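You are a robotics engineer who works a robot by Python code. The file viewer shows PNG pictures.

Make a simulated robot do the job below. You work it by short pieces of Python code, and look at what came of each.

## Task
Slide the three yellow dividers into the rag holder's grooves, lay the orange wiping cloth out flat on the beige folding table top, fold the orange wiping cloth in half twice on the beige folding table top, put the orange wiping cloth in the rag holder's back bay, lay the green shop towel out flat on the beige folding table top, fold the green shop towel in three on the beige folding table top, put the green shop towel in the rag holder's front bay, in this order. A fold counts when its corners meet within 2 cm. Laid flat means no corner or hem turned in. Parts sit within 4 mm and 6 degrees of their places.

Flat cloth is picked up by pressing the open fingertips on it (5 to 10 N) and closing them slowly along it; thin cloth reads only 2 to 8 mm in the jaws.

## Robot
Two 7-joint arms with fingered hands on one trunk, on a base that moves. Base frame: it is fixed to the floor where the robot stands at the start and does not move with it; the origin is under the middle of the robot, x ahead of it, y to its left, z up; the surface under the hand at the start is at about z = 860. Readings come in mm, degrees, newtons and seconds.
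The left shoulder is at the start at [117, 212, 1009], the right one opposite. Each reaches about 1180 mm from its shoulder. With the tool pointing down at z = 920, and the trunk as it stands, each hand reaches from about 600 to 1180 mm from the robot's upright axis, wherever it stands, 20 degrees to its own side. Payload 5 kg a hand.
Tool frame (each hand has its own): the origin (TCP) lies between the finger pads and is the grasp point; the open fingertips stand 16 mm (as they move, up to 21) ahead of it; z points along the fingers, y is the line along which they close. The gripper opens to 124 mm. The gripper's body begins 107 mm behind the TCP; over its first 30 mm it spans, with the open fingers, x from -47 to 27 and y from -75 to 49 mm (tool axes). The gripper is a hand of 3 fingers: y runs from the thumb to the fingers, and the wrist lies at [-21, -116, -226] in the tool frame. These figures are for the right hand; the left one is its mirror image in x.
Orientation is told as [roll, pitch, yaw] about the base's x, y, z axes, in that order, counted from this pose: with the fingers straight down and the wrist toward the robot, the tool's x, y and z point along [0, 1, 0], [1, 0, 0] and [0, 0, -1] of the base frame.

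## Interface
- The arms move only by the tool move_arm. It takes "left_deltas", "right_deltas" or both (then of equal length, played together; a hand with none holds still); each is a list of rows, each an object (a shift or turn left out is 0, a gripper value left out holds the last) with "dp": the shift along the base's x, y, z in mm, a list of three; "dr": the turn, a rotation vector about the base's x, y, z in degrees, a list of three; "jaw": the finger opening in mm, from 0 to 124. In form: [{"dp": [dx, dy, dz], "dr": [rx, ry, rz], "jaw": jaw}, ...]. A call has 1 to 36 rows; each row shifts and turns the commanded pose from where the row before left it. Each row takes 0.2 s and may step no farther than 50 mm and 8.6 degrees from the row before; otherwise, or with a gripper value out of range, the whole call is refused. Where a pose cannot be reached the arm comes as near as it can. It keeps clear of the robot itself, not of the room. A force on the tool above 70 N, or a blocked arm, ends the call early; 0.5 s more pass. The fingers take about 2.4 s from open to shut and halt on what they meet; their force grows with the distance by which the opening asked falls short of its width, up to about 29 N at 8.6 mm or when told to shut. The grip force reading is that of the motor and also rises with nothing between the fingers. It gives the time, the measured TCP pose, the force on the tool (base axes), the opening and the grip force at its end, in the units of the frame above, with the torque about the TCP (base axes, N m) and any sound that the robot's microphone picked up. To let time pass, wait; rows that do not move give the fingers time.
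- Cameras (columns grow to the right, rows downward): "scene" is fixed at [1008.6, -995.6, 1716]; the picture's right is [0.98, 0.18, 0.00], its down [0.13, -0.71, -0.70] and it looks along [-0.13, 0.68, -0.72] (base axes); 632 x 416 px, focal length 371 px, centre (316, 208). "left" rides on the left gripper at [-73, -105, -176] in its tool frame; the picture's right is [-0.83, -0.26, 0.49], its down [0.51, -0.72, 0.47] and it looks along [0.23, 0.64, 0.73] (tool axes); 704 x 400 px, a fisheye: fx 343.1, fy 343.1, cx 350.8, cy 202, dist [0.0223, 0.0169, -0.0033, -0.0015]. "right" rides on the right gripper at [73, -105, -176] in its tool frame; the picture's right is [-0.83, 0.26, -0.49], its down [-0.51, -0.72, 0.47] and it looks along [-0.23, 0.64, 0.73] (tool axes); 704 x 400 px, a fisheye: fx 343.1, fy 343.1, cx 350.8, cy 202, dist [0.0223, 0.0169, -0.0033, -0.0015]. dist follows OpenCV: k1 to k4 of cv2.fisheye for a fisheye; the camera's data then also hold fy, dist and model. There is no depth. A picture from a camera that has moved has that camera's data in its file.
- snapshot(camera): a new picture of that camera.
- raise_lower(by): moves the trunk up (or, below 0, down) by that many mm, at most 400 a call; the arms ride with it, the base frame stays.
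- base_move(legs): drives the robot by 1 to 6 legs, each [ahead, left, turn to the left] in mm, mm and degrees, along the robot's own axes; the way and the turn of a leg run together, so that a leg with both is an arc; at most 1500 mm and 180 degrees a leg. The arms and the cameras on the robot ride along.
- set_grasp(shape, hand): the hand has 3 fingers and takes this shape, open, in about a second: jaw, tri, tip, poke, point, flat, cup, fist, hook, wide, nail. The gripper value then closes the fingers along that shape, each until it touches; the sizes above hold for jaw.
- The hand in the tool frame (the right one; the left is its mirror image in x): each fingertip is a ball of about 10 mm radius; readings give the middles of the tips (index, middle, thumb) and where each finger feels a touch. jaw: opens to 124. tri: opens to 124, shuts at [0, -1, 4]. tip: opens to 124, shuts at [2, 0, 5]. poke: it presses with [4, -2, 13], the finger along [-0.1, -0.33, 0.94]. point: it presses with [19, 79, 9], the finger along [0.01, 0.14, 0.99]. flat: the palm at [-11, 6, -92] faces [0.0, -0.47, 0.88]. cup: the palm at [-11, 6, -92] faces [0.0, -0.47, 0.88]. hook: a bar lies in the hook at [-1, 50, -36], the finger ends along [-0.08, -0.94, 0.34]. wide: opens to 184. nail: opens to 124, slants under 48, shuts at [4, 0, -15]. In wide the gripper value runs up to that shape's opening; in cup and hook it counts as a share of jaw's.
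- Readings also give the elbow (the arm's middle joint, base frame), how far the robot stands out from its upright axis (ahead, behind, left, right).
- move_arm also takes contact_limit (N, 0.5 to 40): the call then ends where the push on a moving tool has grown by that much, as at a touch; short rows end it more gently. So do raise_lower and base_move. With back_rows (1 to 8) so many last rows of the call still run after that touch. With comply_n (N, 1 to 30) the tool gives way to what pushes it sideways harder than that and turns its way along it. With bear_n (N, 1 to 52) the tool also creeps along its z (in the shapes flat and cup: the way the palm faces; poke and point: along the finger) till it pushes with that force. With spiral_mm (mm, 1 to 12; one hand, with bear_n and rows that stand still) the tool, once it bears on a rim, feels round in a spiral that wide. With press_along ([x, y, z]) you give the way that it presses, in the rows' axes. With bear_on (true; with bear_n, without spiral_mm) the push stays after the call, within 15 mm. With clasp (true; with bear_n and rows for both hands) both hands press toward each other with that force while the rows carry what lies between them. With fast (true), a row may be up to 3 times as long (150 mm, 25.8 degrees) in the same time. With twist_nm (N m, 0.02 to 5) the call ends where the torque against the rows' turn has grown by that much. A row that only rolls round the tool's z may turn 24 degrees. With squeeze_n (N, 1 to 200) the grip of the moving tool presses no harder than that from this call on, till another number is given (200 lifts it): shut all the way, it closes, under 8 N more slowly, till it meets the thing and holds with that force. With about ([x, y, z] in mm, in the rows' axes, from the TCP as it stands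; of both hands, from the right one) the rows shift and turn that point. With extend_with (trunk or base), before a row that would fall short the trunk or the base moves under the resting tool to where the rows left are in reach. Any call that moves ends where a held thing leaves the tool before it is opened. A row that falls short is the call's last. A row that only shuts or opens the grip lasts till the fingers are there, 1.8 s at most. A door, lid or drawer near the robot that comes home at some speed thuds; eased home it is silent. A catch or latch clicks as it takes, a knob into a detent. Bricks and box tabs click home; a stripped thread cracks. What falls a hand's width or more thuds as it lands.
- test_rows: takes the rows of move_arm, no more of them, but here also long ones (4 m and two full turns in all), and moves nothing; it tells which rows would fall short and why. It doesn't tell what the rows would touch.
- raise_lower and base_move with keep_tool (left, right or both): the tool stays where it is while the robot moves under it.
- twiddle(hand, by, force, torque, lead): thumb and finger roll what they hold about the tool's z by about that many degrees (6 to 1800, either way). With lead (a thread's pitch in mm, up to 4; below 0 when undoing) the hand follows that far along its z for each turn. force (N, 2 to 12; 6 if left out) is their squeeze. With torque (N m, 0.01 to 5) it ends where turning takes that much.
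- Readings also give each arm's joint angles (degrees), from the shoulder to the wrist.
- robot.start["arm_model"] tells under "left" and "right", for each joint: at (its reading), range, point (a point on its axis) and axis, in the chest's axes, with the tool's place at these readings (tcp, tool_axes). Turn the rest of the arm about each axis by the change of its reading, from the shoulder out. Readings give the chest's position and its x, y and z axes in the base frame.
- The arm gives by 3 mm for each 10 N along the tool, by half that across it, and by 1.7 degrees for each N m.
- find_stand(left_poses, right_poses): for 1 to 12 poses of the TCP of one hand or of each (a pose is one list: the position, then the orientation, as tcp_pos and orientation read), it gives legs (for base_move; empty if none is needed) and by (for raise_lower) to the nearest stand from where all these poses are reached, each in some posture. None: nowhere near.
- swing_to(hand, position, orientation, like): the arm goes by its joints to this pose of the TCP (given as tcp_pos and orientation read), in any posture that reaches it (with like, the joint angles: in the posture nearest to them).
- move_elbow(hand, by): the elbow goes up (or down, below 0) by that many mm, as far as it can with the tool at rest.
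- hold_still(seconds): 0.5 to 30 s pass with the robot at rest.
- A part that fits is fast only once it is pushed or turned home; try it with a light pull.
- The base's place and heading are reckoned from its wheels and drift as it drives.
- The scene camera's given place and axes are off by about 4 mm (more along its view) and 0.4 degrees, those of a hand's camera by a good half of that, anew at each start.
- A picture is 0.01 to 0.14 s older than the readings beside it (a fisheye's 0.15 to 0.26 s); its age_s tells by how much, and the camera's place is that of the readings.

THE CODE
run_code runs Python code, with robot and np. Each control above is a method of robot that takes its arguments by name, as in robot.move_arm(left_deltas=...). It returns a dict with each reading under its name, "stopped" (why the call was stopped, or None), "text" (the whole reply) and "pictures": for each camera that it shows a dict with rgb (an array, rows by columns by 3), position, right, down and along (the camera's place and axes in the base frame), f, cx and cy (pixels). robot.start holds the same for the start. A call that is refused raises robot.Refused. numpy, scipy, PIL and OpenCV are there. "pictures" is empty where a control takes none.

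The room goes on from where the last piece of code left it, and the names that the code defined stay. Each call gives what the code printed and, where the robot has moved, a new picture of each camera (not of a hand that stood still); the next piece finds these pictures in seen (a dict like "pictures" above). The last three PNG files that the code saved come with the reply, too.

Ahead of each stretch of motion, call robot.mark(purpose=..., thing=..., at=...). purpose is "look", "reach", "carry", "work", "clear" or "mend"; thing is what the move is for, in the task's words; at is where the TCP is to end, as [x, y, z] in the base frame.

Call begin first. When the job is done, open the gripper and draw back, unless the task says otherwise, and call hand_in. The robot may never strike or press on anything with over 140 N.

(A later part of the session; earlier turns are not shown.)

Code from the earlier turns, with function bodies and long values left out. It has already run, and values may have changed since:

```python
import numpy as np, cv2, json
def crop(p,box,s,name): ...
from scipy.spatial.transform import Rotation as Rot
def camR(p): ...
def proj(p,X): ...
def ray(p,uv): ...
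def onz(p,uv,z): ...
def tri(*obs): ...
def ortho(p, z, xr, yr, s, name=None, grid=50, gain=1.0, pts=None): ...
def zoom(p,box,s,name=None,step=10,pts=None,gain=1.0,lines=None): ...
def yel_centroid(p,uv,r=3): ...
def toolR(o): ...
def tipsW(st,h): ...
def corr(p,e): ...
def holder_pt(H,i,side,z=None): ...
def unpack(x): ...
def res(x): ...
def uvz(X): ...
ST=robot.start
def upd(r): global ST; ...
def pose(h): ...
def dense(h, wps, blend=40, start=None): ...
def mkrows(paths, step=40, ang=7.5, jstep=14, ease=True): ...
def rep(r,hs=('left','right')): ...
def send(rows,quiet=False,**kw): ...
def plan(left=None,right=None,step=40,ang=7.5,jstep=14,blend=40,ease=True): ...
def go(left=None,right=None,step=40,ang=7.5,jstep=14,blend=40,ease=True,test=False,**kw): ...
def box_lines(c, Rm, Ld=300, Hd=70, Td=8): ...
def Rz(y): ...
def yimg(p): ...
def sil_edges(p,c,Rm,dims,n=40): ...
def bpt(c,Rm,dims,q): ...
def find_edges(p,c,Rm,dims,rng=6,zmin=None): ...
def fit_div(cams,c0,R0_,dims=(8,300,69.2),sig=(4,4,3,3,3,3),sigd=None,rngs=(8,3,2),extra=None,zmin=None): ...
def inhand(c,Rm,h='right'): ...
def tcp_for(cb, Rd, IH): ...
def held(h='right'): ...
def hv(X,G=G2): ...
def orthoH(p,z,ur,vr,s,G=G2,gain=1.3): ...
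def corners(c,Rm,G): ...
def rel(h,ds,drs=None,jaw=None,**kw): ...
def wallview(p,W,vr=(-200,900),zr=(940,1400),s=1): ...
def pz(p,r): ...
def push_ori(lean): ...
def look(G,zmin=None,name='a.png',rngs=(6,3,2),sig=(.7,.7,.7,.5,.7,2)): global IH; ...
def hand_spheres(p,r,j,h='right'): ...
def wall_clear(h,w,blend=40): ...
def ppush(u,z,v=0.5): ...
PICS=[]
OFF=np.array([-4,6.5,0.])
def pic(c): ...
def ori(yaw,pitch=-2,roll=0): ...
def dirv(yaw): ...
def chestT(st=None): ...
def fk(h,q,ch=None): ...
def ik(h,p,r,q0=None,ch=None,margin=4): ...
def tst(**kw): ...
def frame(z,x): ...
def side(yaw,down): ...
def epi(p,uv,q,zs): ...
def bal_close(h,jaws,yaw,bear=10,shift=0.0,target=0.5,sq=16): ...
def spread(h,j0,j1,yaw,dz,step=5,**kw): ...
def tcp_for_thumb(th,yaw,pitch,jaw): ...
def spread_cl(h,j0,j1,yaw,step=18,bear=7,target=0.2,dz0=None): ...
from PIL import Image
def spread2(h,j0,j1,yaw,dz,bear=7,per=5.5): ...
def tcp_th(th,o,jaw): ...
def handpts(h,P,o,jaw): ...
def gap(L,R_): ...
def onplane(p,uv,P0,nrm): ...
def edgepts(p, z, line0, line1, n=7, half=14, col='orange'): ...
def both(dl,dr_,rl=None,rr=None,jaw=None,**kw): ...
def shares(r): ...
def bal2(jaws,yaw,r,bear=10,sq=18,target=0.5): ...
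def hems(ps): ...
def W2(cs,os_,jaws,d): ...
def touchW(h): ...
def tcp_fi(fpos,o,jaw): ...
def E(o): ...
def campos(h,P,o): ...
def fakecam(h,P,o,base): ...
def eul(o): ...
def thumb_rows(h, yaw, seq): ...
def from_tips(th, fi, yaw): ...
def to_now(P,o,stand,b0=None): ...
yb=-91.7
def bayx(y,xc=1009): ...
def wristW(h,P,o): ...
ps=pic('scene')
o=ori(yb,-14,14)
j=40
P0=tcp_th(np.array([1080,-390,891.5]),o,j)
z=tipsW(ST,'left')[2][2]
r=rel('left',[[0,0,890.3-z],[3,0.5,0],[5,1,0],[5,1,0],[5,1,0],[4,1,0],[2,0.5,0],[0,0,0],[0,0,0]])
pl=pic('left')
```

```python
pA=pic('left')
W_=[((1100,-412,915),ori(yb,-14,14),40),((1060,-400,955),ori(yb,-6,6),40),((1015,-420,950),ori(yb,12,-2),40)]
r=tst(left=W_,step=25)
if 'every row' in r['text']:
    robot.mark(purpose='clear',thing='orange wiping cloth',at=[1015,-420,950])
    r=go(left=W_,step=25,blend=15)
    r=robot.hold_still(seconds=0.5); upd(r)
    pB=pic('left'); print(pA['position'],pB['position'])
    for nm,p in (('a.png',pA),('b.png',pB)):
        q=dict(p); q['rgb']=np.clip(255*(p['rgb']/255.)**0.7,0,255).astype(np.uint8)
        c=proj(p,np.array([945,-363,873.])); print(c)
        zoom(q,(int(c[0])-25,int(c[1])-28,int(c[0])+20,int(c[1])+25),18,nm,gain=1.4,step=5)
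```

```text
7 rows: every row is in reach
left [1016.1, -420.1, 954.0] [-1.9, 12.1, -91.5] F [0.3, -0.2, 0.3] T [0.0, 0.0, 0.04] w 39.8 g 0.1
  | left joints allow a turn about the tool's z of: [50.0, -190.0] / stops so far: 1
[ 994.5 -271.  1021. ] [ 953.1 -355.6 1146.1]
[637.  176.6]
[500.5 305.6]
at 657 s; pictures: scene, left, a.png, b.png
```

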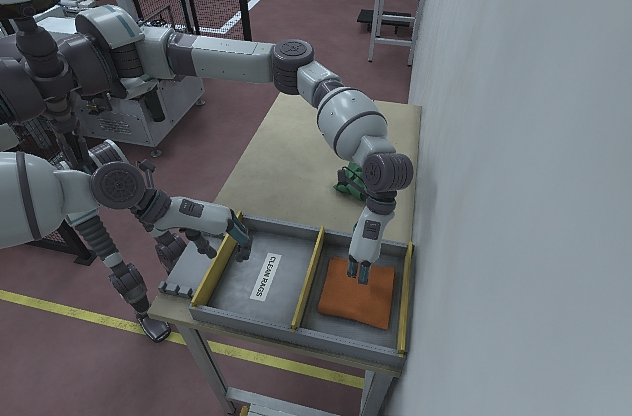

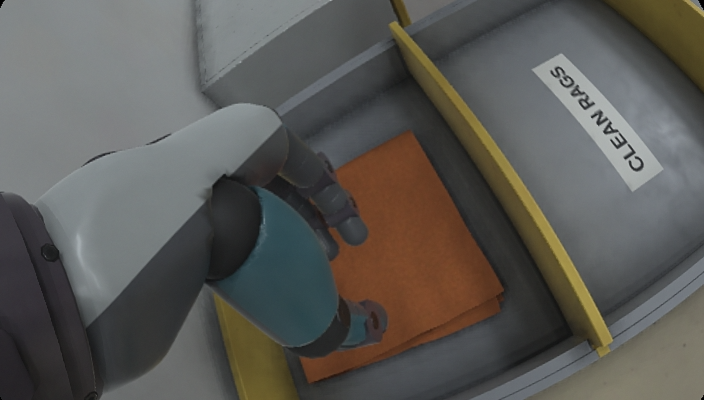

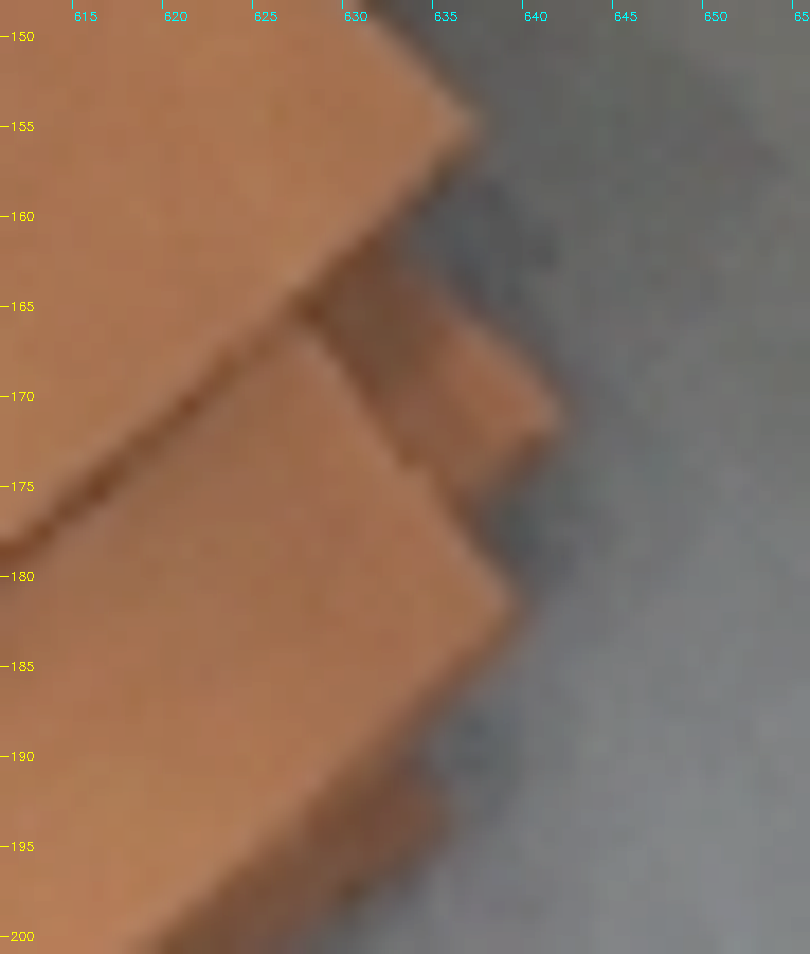

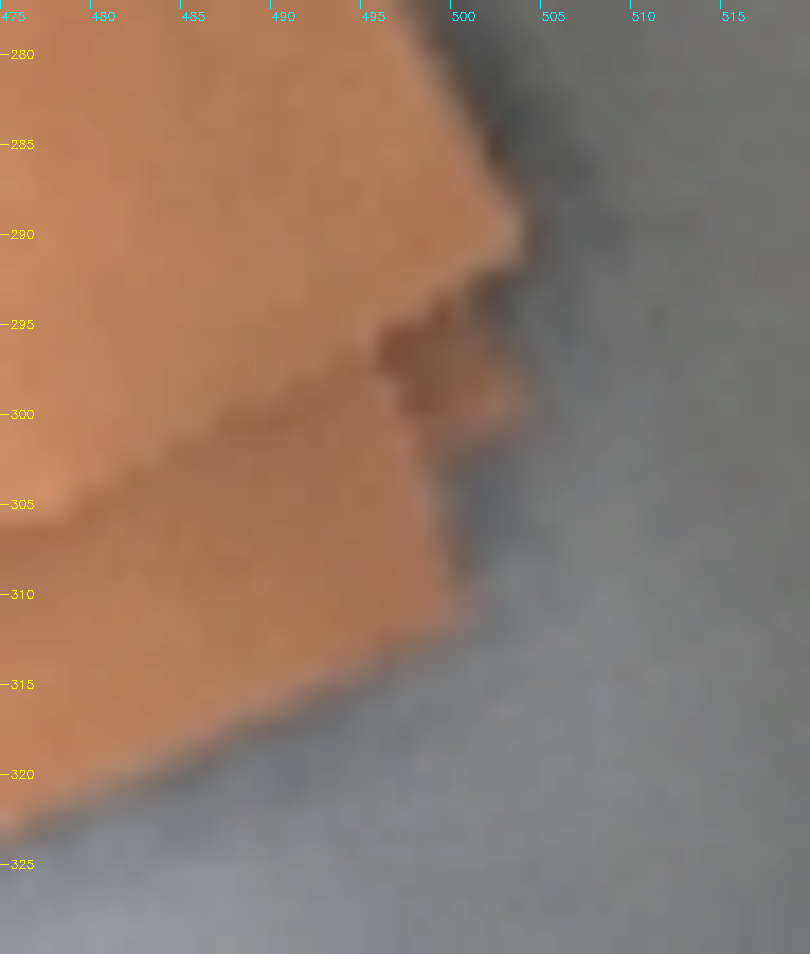

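```python
c1=tri((pA,(637.7,155)),(pB,(504.7,290.5))); c2=tri((pA,(640.2,181.7)),(pB,(501.2,311.3))); c3=tri((pA,(642.8,171)),(pB,(504.7,300.3)))
print(c1,c2,c3)
for z in (c3[0][2],c3[0][2]-2,c3[0][2]-4):
    c4=onz(pA,(636.2,193.7),z); print(c4,np.linalg.norm(c4-c1[0]),np.linalg.norm((c4-c1[0])[:2]))
print(np.linalg.norm(c2[0]-c1[0]))
```

```text
(array([ 936.6, -371.4,  873.7]), [0.2, 0.2]) (array([ 946.5, -358.8,  874.7]), [0.3, 0.2]) (array([ 940. , -365. ,  870.1]), [0.3, 0.2])
[ 950.6 -358.   870.1] 19.67113737252707 19.349683602999733
[ 950.  -359.2  868.1] 18.964722035879156 18.136996235835372
[ 949.4 -360.3  866.1] 18.539297971787732 16.93602256731077
16.04634818010723
at 657 s; pictures: none, as the robot has not moved
```

```python
o=ori(yb,-14,0); j=40
P0=tcp_th(np.array([968,-392,891.]),o,j)
robot.mark(purpose='mend',thing='orange wiping cloth',at=[float(v) for v in P0+[14,6,-3]])
r=go(left=[(P0+[0,0,20],o,j),(P0,o,j)],step=22,blend=8)
r=robot.hold_still(seconds=0.5); upd(r); z=tipsW(ST,'left')[2][2]; print(tipsW(ST,'left')[2])
p0=pic('left'); ortho(p0,875,(920,1040),(-430,-340),7,'l0.png',grid=10,gain=1.8)
r=rel('left',[[0,0,889.8-z],[2.5,1,-0.4],[2.5,1,-0.4],[2.5,1,-0.4],[2.5,1,-0.4],[0,0,0],[0,0,0]])
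print(tipsW(ST,'left')[2])
pl=pic('left'); ortho(pl,875,(920,1040),(-430,-340),7,'l1.png',grid=10,gain=1.8)
```

```text
left [967.6, -418.9, 899.3] [-0.3, -13.8, -91.7] F [0.6, -0.2, -0.4] T [0.0, 0.0, 0.02] w 39.4 g 0.0
  | left joints allow a turn about the tool's z of: [130.0, -20.0] / stops so far: 1
[ 968.2 -389.6  887.8]
left [976.1, -416.1, 899.8] [-0.4, -13.8, -91.6] F [-0.8, -0.1, 0.7] T [-0.04, 0.05, 0.04] w 39.4 g 0.0
  | left joints allow a turn about the tool's z of: [130.0, -20.0] / stops so far: 1
[ 977.  -386.9  888.6]
at 661 s; pictures: scene, left, l0.png, l1.png
```

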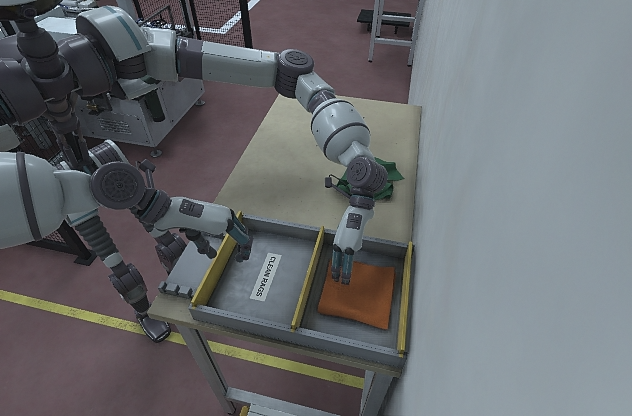

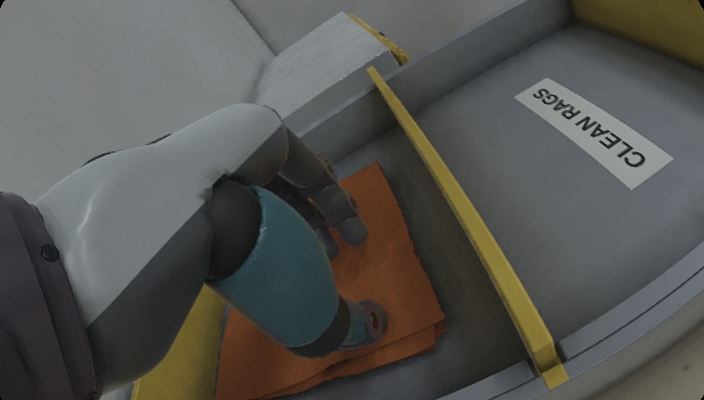

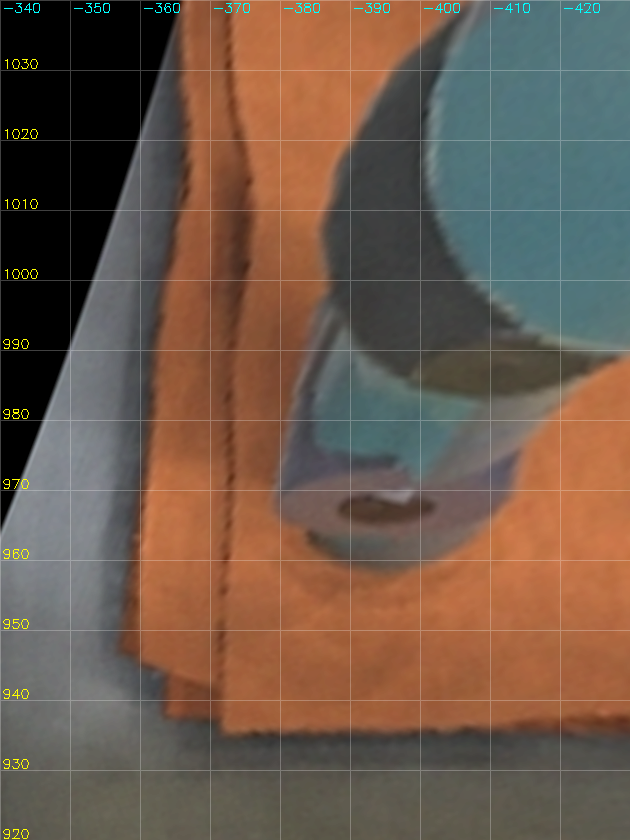

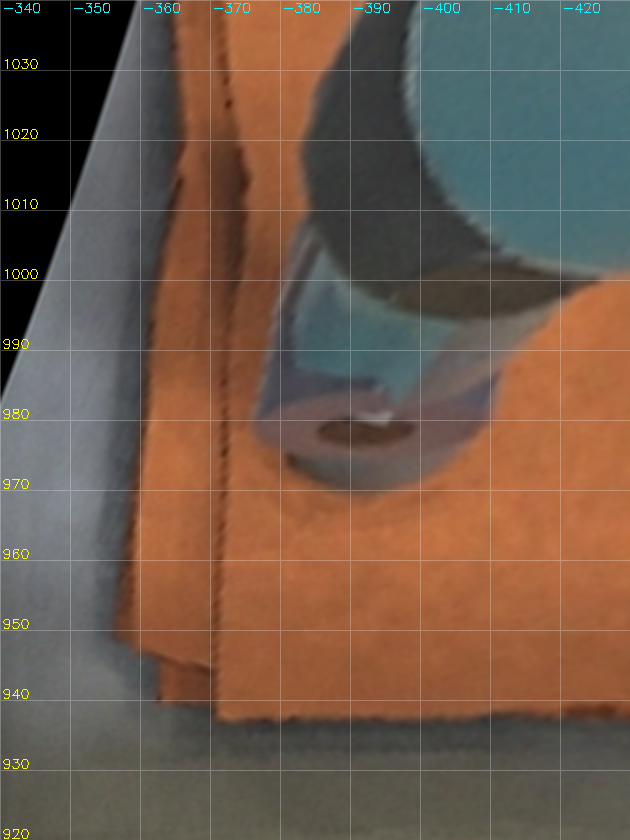

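```python
import time
print(pose('left'),pose('right'))
```

```text
(array([ 976.1, -416.1,  899.8]), Rotation.from_matrix(array([[-0. ,  1. ,  0. ],
                            [-1. , -0. ,  0.2],
                            [ 0.2, -0. ,  1. ]]))) (array([ 731.9, -542.2, 1073.2]), Rotation.from_matrix(array([[ 1. , -0.2, -0.2],
                            [ 0.2,  1. , -0. ],
                            [ 0.2, -0. ,  1. ]])))
at 661 s; pictures: none, as the robot has not moved
```

```python
robot.mark(purpose='clear',thing='orange wiping cloth',at=[976,-416,985])
r=rel('left',[[0,0,6],[0,0,14],[0,0,25],[0,0,25],[0,0,15]])
upd(robot.hold_still(seconds=0.5))
pl=pic('left'); ps=pic('scene'); pr=pic('right')
ortho(pl,885,(900,1150),(-580,-310),3.5,'a.png',grid=20,gain=1.2)
Image.fromarray(pl['rgb']).resize((1408,800),Image.BICUBIC).save('b.png')
Image.fromarray(ps['rgb']).resize((1264,832),Image.BICUBIC).save('c.png')
```

```text
left [977.1, -417.3, 984.6] [-0.3, -13.7, -91.7] F [0.2, 0.1, -0.2] T [-0.01, 0.0, 0.01] w 39.4 g 0.0
  | left joints allow a turn about the tool's z of: [130.0, -30.0] / stops so far: 1
at 663 s; pictures: scene, left, a.png, b.png, c.png
```

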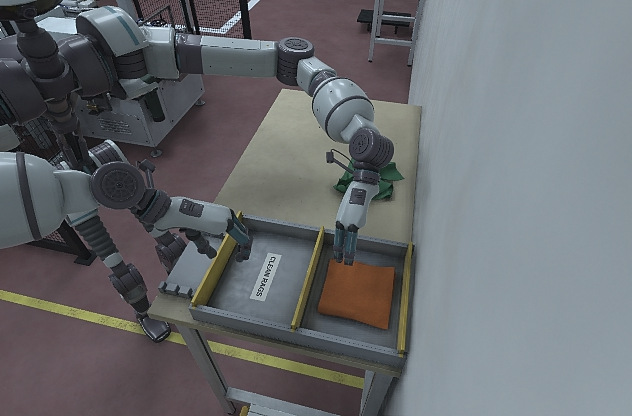

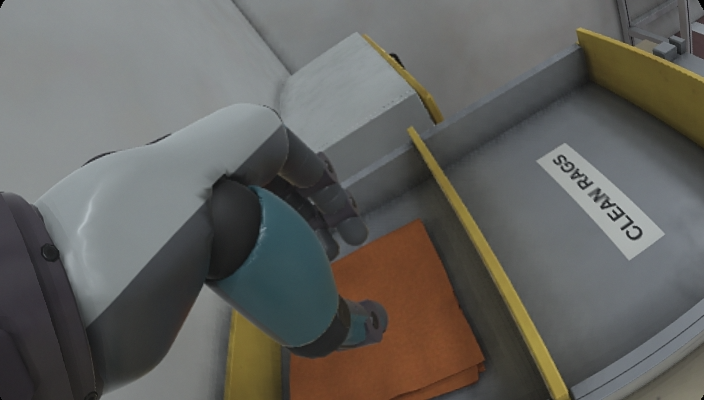

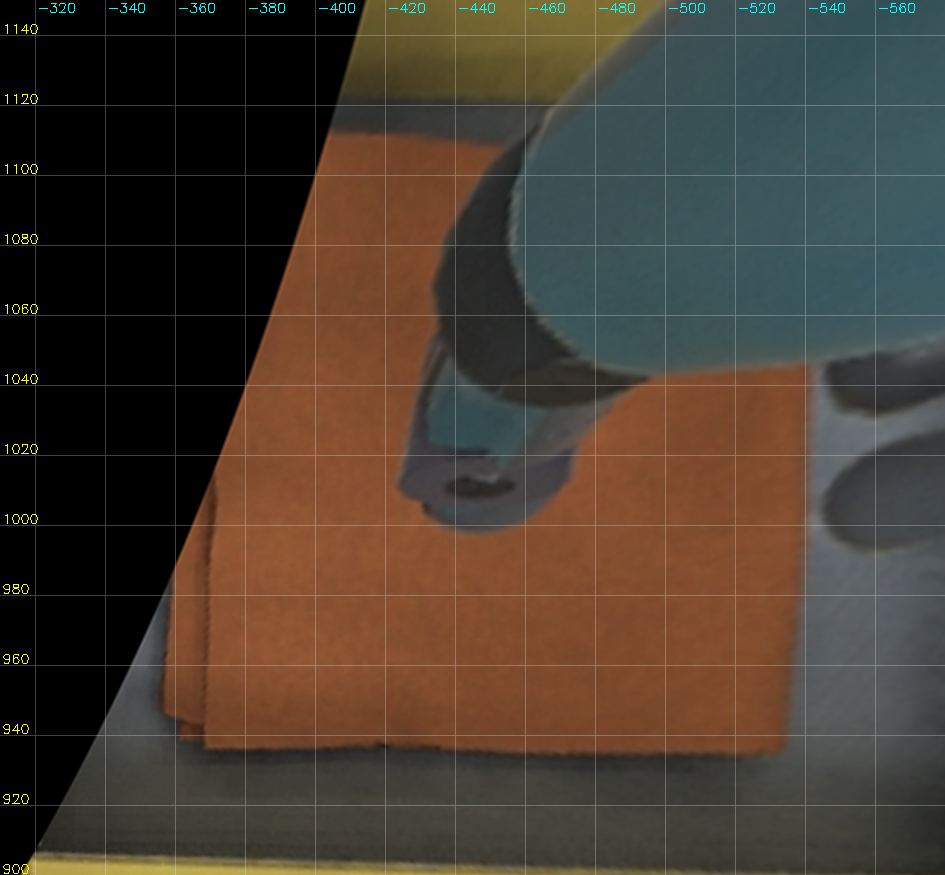

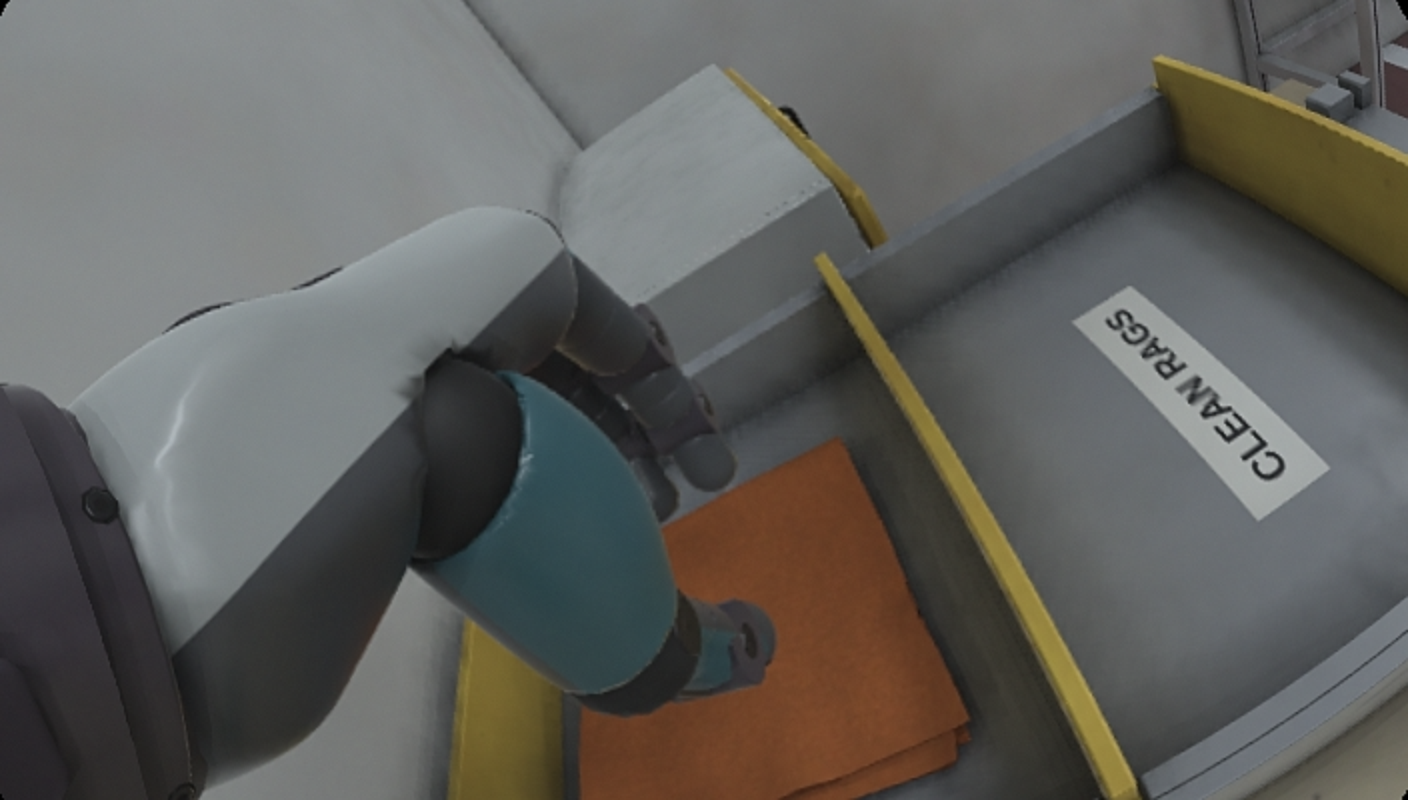

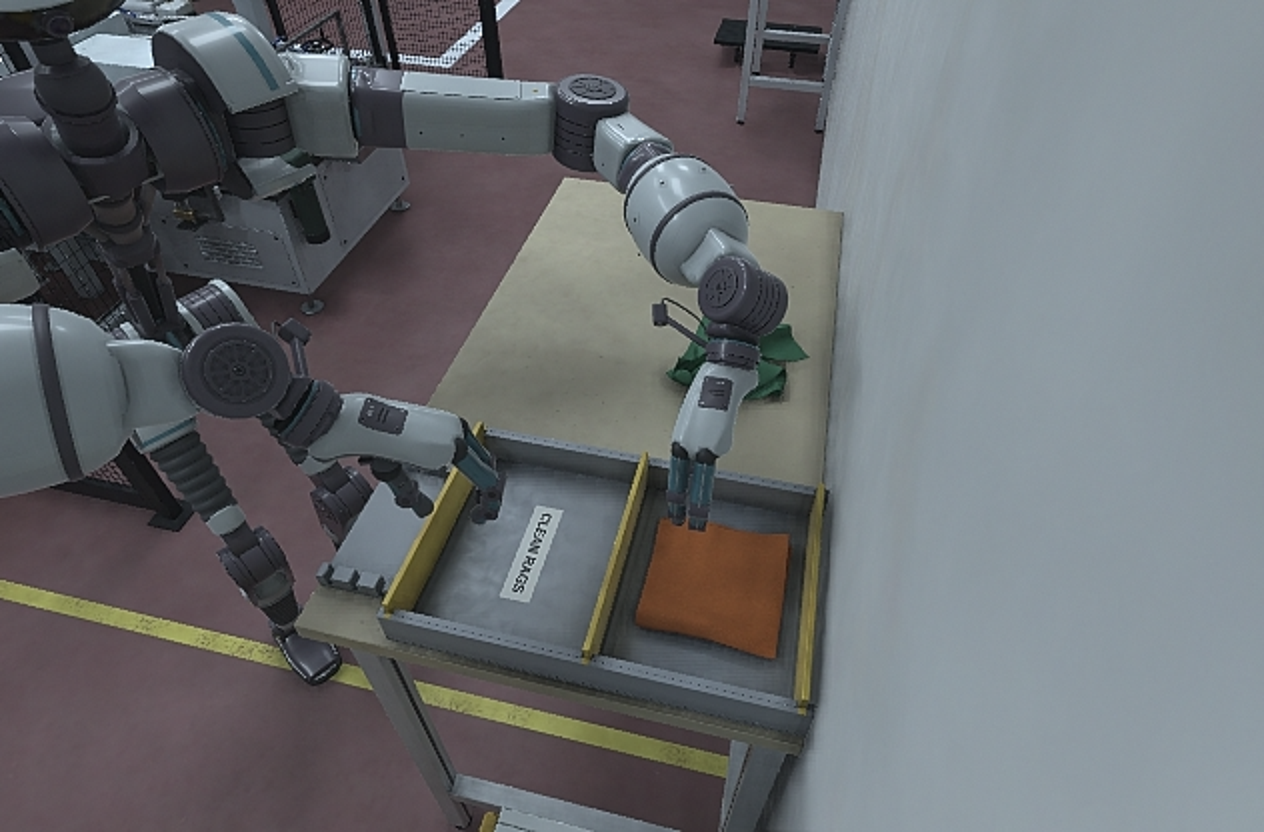

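```python
def greenmask(rgb):
    im=rgb.astype(float); return (im[...,1]-im[...,0])/(im.sum(2)+1)>0.12*1 , im
cnt=[]
for i,p in enumerate(PICS):
    im=p['rgb'].astype(float); m=((im[...,1]-im[...,0])/(im.sum(2)+1)>0.13)&((im[...,1]-im[...,2])/(im.sum(2)+1)>0.06)
    cnt.append(m.sum())
cnt=np.array(cnt); o=np.argsort(-cnt)[:40]
for i in o: print(i,PICS[i].get('cam'),cnt[i],np.round(PICS[i]['position']))
print(len(PICS), OFF)
```

```text
280 left 41182 [ 865.  152. 1043.]
277 left 30136 [ 859.  192. 1098.]
283 left 29952 [ 825.  159. 1086.]
212 left 25155 [ 850.  236. 1046.]
209 left 24935 [ 850.  236. 1046.]
256 left 18816 [ 910.  278. 1023.]
206 left 18515 [ 815.  271. 1043.]
252 left 16528 [ 861.  257. 1026.]
118 right 13826 [ 756.   90. 1172.]
220 left 13733 [ 876.  253. 1025.]
124 right 13694 [ 756.   91. 1170.]
130 right 13682 [ 755.   91. 1171.]
133 right 13682 [ 755.   91. 1170.]
121 right 13625 [ 755.   91. 1170.]
127 right 13625 [ 755.   91. 1171.]
136 right 13537 [ 755.   91. 1171.]
154 right 13003 [ 741.   82. 1171.]
199 right 12985 [ 741.   82. 1171.]
160 right 12974 [ 741.   82. 1171.]
184 right 12951 [ 741.   82. 1171.]
166 right 12948 [ 741.   82. 1171.]
202 right 12945 [ 741.   82. 1171.]
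163 right 12940 [ 741.   82. 1171.]
151 right 12919 [ 739.   83. 1172.]
175 right 12915 [ 741.   82. 1171.]
148 right 12906 [ 739.   83. 1172.]
181 right 12901 [ 741.   82. 1171.]
157 right 12894 [ 741.   82. 1171.]
172 right 12890 [ 741.   82. 1171.]
178 right 12889 [ 741.   82. 1171.]
190 right 12889 [ 740.   83. 1172.]
187 right 12886 [ 739.   83. 1172.]
211 right 12878 [ 740.   82. 1171.]
169 right 12870 [ 741.   82. 1171.]
145 right 12852 [ 739.   83. 1172.]
196 right 12838 [ 739.   83. 1172.]
208 right 12834 [ 740.   82. 1171.]
193 right 12808 [ 739.   83. 1172.]
205 right 12757 [ 739.   82. 1170.]
413 left 12734 [ 835.  320. 1098.]
499 [-4.   6.5  0. ]
at 663 s; pictures: none, as the robot has not moved
```

```python
def big(p,name,g=1.5,s=2): 
    Image.fromarray(np.clip(p['rgb'].astype(float)*g,0,255).astype(np.uint8)).resize((int(p['rgb'].shape[1]*s),int(p['rgb'].shape[0]*s)),Image.BICUBIC).save(name)
big(PICS[280],'a.png'); big(PICS[277],'b.png'); big(PICS[118],'c.png')
for i in o[40:41]: pass
seenpos=[]
for i in np.argsort(-cnt):
    p=PICS[i]
    if cnt[i]<2500: break
    if all(np.linalg.norm(p['position']-q)>50 for q in seenpos):
        seenpos.append(p['position']); print(i,p.get('cam'),cnt[i],np.round(p['position']))
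```

```text
280 left 41182 [ 865.  152. 1043.]
277 left 30136 [ 859.  192. 1098.]
212 left 25155 [ 850.  236. 1046.]
256 left 18816 [ 910.  278. 1023.]
118 right 13826 [ 756.   90. 1172.]
413 left 12734 [ 835.  320. 1098.]
200 left 12648 [ 788.  311. 1045.]
278 right 12122 [ 752.   91. 1121.]
286 left 11571 [ 708.  259. 1316.]
185 left 10787 [ 757.  361. 1103.]
222 left 10769 [ 873.  303. 1060.]
88 right 10559 [ 891.  255. 1129.]
247 right 10386 [682. 106. 988.]
369 right 10042 [ 602.  -79. 1254.]
269 right 10006 [ 738.  121. 1073.]
401 left 9979 [ 834.  337. 1197.]
194 left 9863 [ 763.  354. 1045.]
290 right 9670 [ 612.   15. 1147.]
469 left 9269 [ 945. -195. 1261.]
421 left 8941 [ 835.  284. 1143.]
2 left 8893 [ 599.   47. 1334.]
112 right 8791 [ 689.   90. 1170.]
12 left 7991 [ 878.  480. 1145.]
298 right 7525 [ 648.   89. 1229.]
268 left 7400 [ 825.  421. 1012.]
42 right 7242 [ 742.  258. 1363.]
316 right 6717 [ 748.  223. 1433.]
55 right 6682 [ 620.  263. 1086.]
37 right 6622 [ 767.  495. 1089.]
289 left 6579 [ 594.  321. 1475.]
259 right 6423 [ 754.  177. 1056.]
334 left 6369 [ 655.  410. 1229.]
439 left 6031 [ 822.  401. 1059.]
119 left 5885 [ 908.  563. 1082.]
344 left 5884 [ 730.  416. 1148.]
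134 left 5844 [ 854.  550. 1053.]
272 right 5805 [ 767.   66. 1050.]
30 left 5532 [ 724.  176. 1298.]
410 left 5432 [ 835.  566. 1097.]
34 right 5210 [ 524.   -1. 1186.]
273 left 5187 [ 706.  314. 1023.]
324 right 4910 [ 553.  259. 1070.]
440 right 4726 [ 566.  112. 1175.]
271 left 4691 [ 727.  264. 1037.]
253 right 4642 [ 714.  136. 1028.]
498 right 4431 [ 589. -496. 1233.]
360 right 4108 [ 721.  234. 1108.]
164 left 4003 [ 847.  441. 1129.]
5 left 3662 [ 457.  423. 1334.]
398 left 3580 [ 833.  516. 1191.]
13 right 3547 [ 718.  191. 1215.]
21 left 3225 [ 683.  268. 1414.]
465 right 3029 [ 581. -569. 1232.]
110 left 2991 [ 815.  512. 1124.]
306 left 2745 [ 711.  504. 1501.]
472 left 2556 [1010. -154. 1274.]
at 663 s; pictures: a.png, b.png, c.png
```

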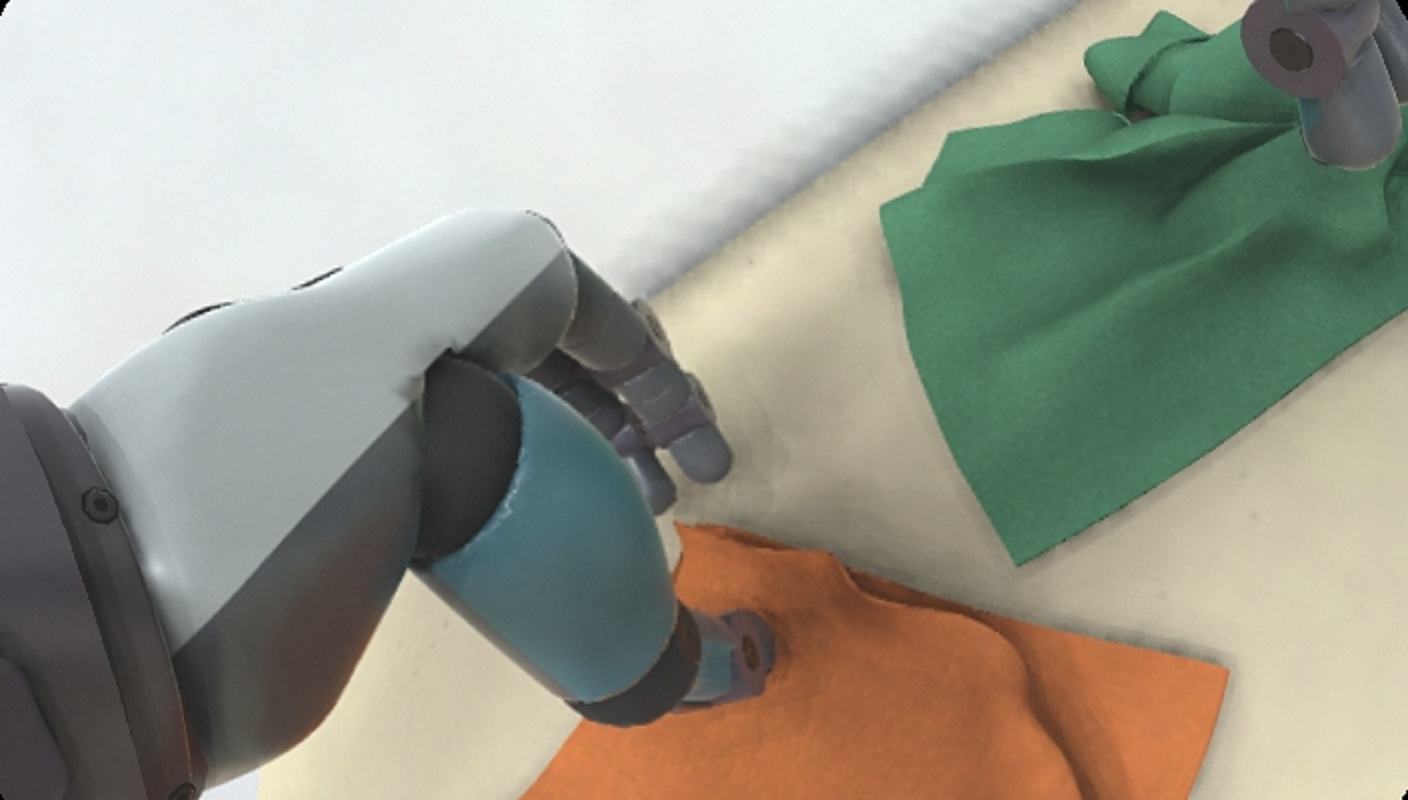

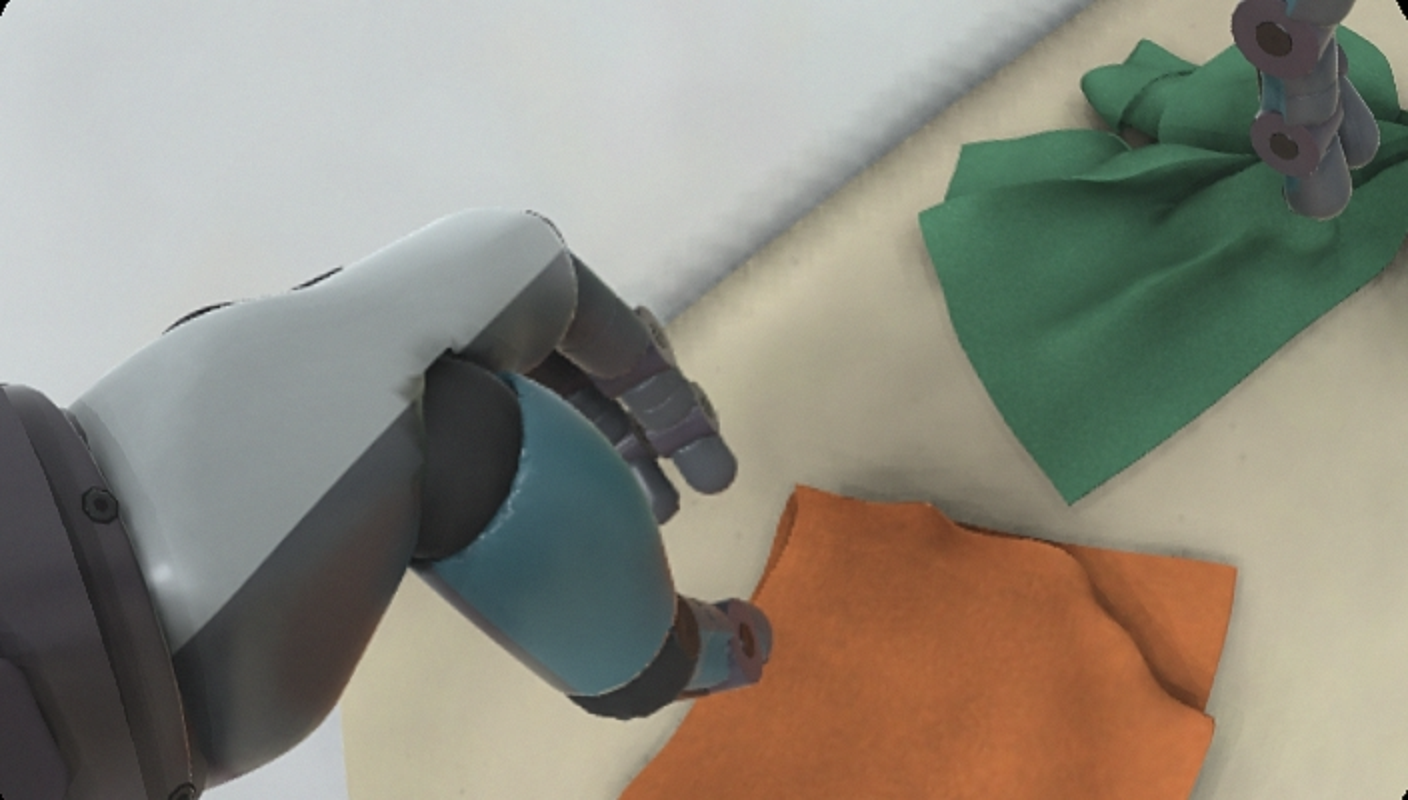

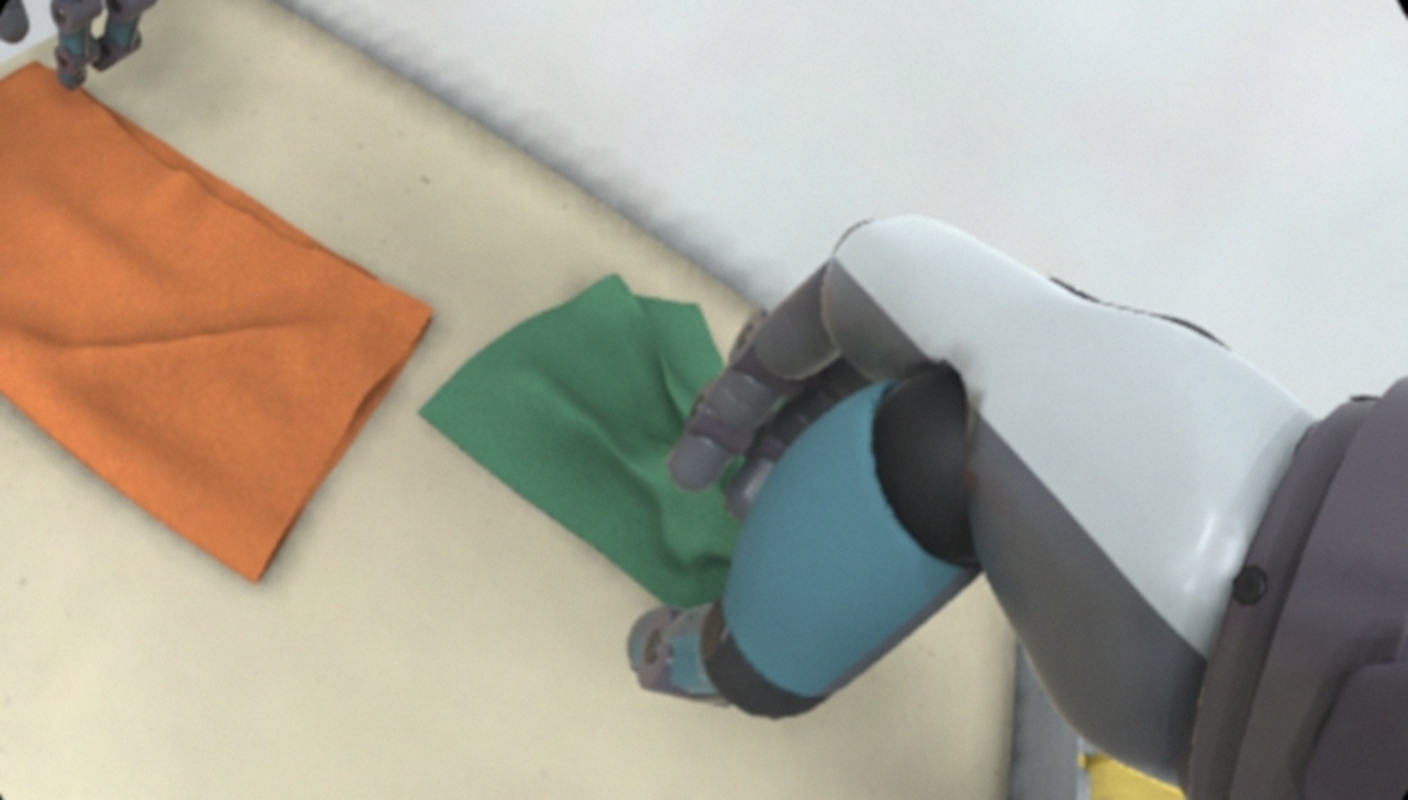

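```python
ids=[2,469,369,286,298,472,290,30,247]
ims=[ortho(PICS[i],875,(860,1170),(-180,170),1.6,None,grid=50,gain=1.6) for i in ids]
for k,(im,i) in enumerate(zip(ims,ids)): cv2.putText(im,str(i),(450,480),0,0.9,(255,255,255),2)
Image.fromarray(np.vstack([np.hstack(ims[0:2]),np.hstack(ims[2:4])])).save('a.png')
Image.fromarray(np.vstack([np.hstack(ims[4:6]),np.hstack(ims[6:8])])).save('b.png')
sc=[i for i,p in enumerate(PICS) if p.get('cam')=='scene']
b=max(sc,key=lambda i:cnt[i]); print(b,cnt[b])
# average the scene pictures in which the towel is free
good=[i for i in sc if cnt[i]>0.93*cnt[b]]; print(len(good))
avg=np.mean([PICS[i]['rgb'].astype(float) for i in good],0); q=dict(PICS[b]); q['rgb']=avg.astype(np.uint8)
zoom(q,(325,145,415,210),12,'c.png',gain=2.0)
```

```text
267 1892
132
at 663 s; pictures: a.png, b.png, c.png
```

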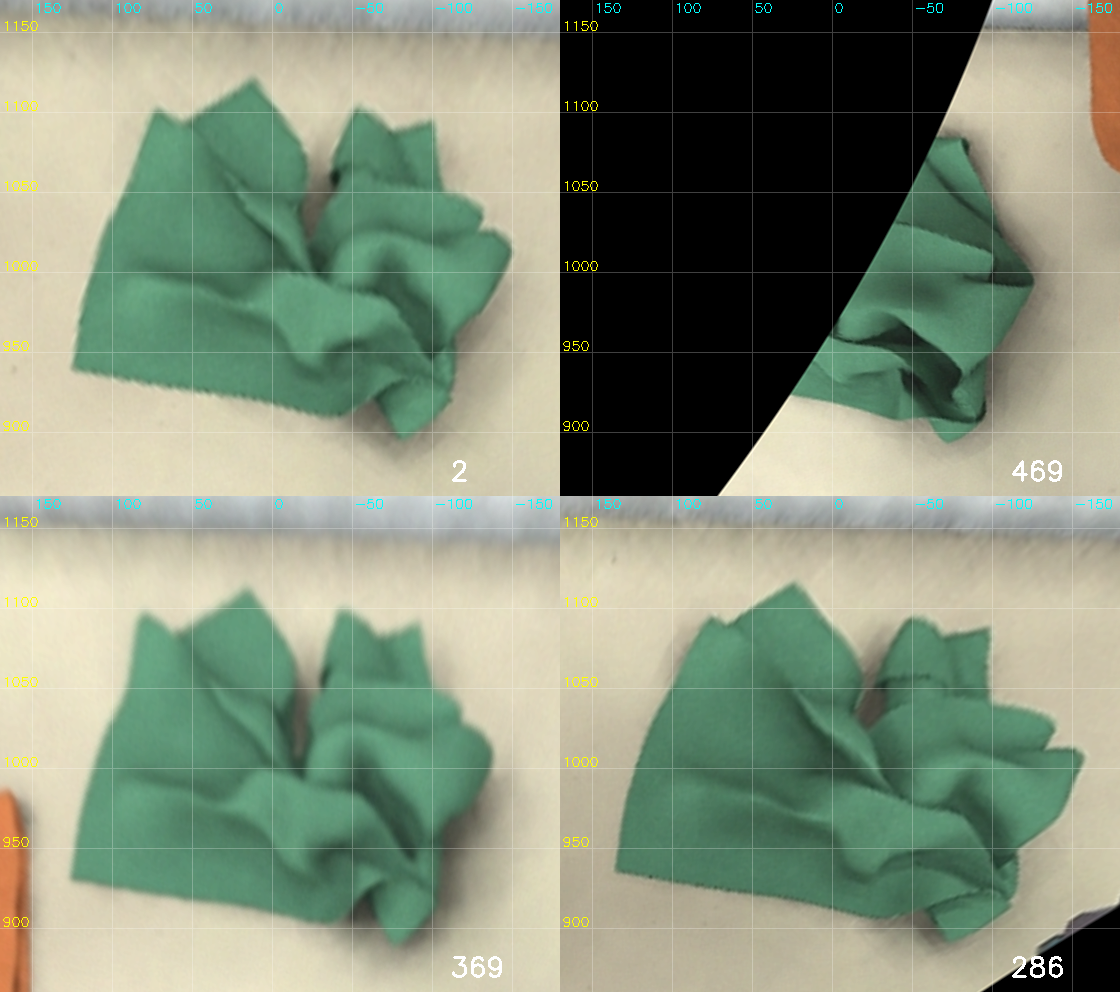

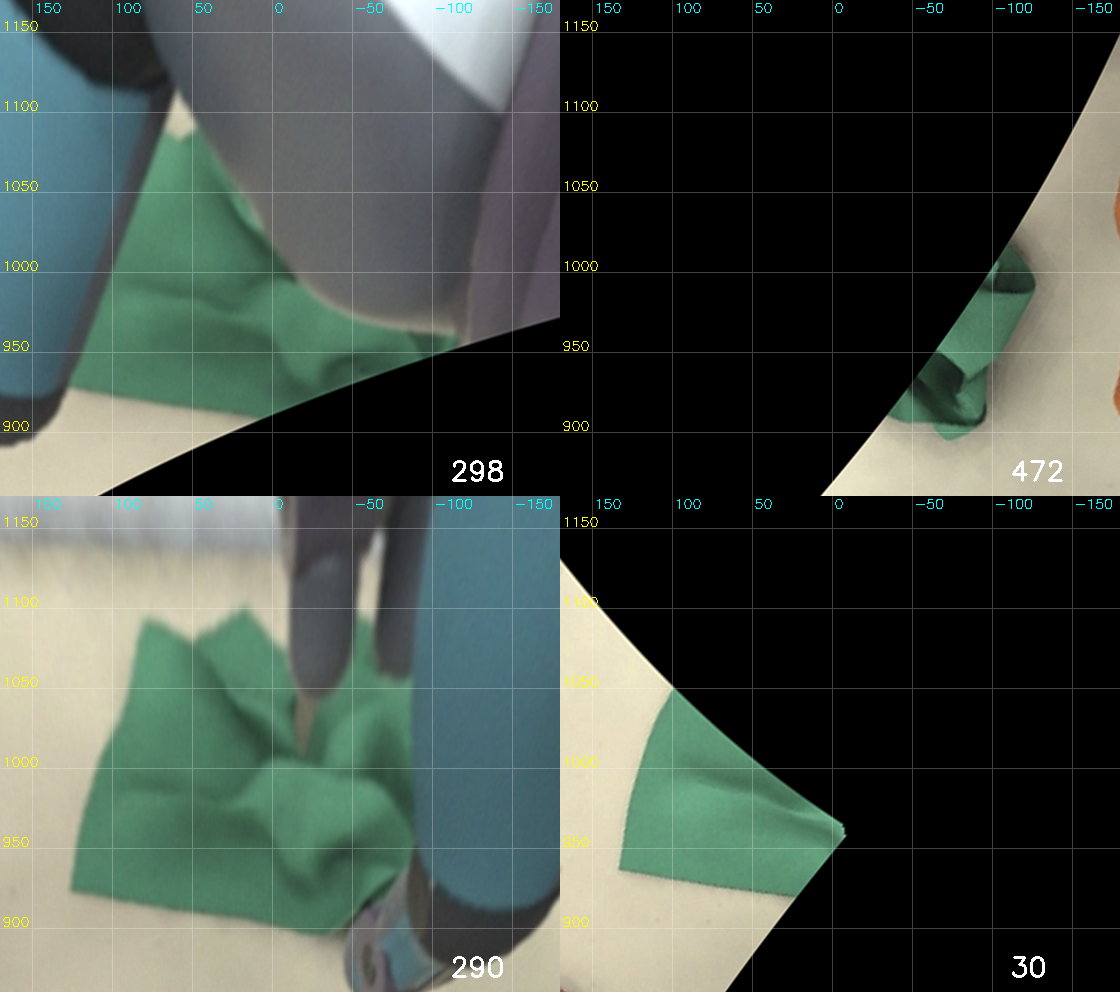

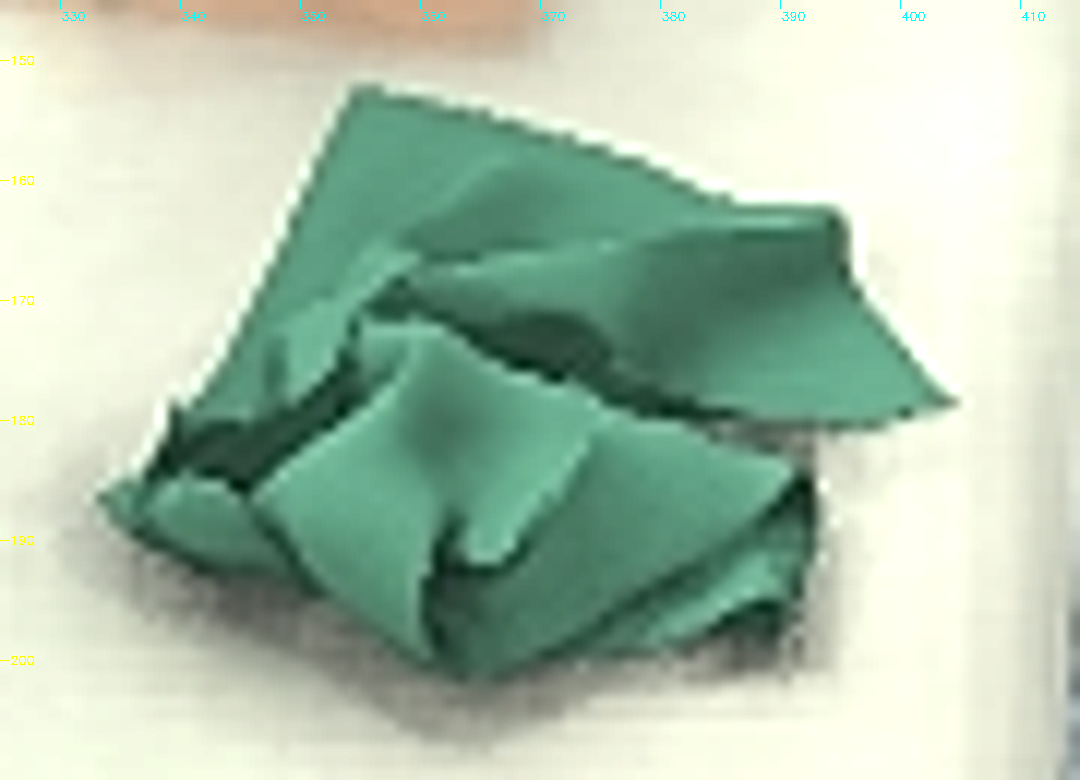

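```python
print(ST['robot x, y, heading'], [l for l in ST['text'].split('\n') if l.startswith(('stands','trunk','chest'))])
def tstS(stand,left=None,right=None,**kw):
    f=lambda W:None if W is None else [(*to_now(P,o,stand),j) for P,o,j in W]
    d={}
    if left is not None: d['left']=f(left)
    if right is not None: d['right']=f(right)
    rows=plan(step=kw.get('step',100),ang=kw.get('ang',15),ease=False,**d); n=len(next(iter(rows.values())))
    r=robot.test_rows(**{a:b[:36] for a,b in rows.items()}); print(n,'rows:',r['text'].split('\n')[0][:400]); return r
def arcpose(th,c=(820,-20),p0=(1000,100),yaw0=-14,z=877):
    v=Rot.from_euler('z',th,degrees=True).apply([p0[0]-c[0],p0[1]-c[1],0]); return (np.array([c[0],c[1],z])+v,ori(yaw0+th),80)
for bx in (0,-40,-80):
    S=(bx,160,0); print('stand',S)
    tstS(S,left=[((bx+880,220,1080),ori(-14),80),((1000,100,930),ori(-14),80)]+[arcpose(t) for t in (0,21,42,63,84)],right=[((bx+700,-140,1080),ori(0),46)])
    L,Rr=W2([(760,180,1000),(760,180,877),(900,150,1300),(960,150,1280),(600,150,920),(530,150,890)],[ori(0)]*6,[0]*6,np.array([0,200,0]))
    tstS(S,left=L,right=Rr)
```

```text
[120.8, -209.2, -29.8] ['trunk travel left (down, up): [-454.0, 110.0]', 'stands out: [904.0, 260.0, 653.0, 579.0]', 'chest position: [160.0, -237.6, 1269.4]', 'chest axes: [[0.7847, -0.4484, -0.428], [0.4961, 0.8682, 0.0], [0.3716, -0.2123, 0.9038]]']
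stand (0, 160, 0)
Traceback (most recent call last):
  File "code311", line 13, in <module>
    tstS(S,left=[((bx+880,220,1080),ori(-14),80),((1000,100,930),ori(-14),80)]+[arcpose(t) for t in (0,21,42,63,84)],right=[((bx+700,-140,1080),ori(0),46)])
    ~~~~^^^^^^^^^^^^^^^^^^^^^^^^^^^^^^^^^^^^^^^^^^^^^^^^^^^^^^^^^^^^^^^^^^^^^^^^^^^^^^^^^^^^^^^^^^^^^^^^^^^^^^^^^^^^^^^^^^^^^^^^^^^^^^^^^^^^^^^^^^^^^^^^^^^^
  File "code311", line 7, in tstS
    rows=plan(step=kw.get('step',100),ang=kw.get('ang',15),ease=False,**d); n=len(next(iter(rows.values())))
  File "code9", line 62, in plan
    return mkrows(paths,step,ang,jstep,ease)
  File "code9", line 31, in mkrows
    c=np.maximum(c,np.maximum.reduce([np.linalg.norm(np.diff(P,axis=0),axis=1)/step,np.degrees((Rr[1:]*Rr[:-1].inv()).magnitude())/ang,np.abs(np.diff(J))/jstep]))
ValueError: operands could not be broadcast together with shapes (1400,) (200,)
at 663 s; pictures: none, as the robot has not moved
```

```python
for bx in (0,-40,-80):
    S=(bx,160,0); print('stand',S)
    tstS(S,left=[((bx+880,220,1080),ori(-14),80),((1000,100,930),ori(-14),80)]+[arcpose(t) for t in (0,21,42,63,84)])
    L,Rr=W2([(760,180,1000),(760,180,877),(900,150,1300),(960,150,1280),(600,150,920),(530,150,890)],[ori(0)]*6,[0]*6,np.array([0,200,0]))
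    tstS(S,left=L,right=Rr)
```

```text
stand (0, 160, 0)
12 rows: left hand would fall short: row 6, 7, 8, 9, 10, 11, 12 (row 6: the arm would meet the other arm; short by 42.0 mm and 0.0 degrees; another posture of the arm reaches the last pose; with extend_with the robot looks for a place from which the rows are in reach)
16 rows: every row is in reach
stand (-40, 160, 0)
12 rows: left hand would fall short: row 6, 7, 8, 9, 10, 11, 12 (row 6: the arm would meet the other arm; short by 28.0 mm and 0.0 degrees; another posture of the arm reaches the last pose; with extend_with the robot looks for a place from which the rows are in reach)
16 rows: every row is in reach
stand (-80, 160, 0)
13 rows: left hand would fall short: row 7, 8, 9, 10, 11, 12, 13 (row 7: the arm would meet the other arm; short by 53.0 mm and 0.0 degrees; the last pose is in reach with the trunk moved by 50.0 mm; with extend_with the robot looks for a place from which the rows are in reach)
16 rows: every row is in reach
at 663 s; pictures: scene
```

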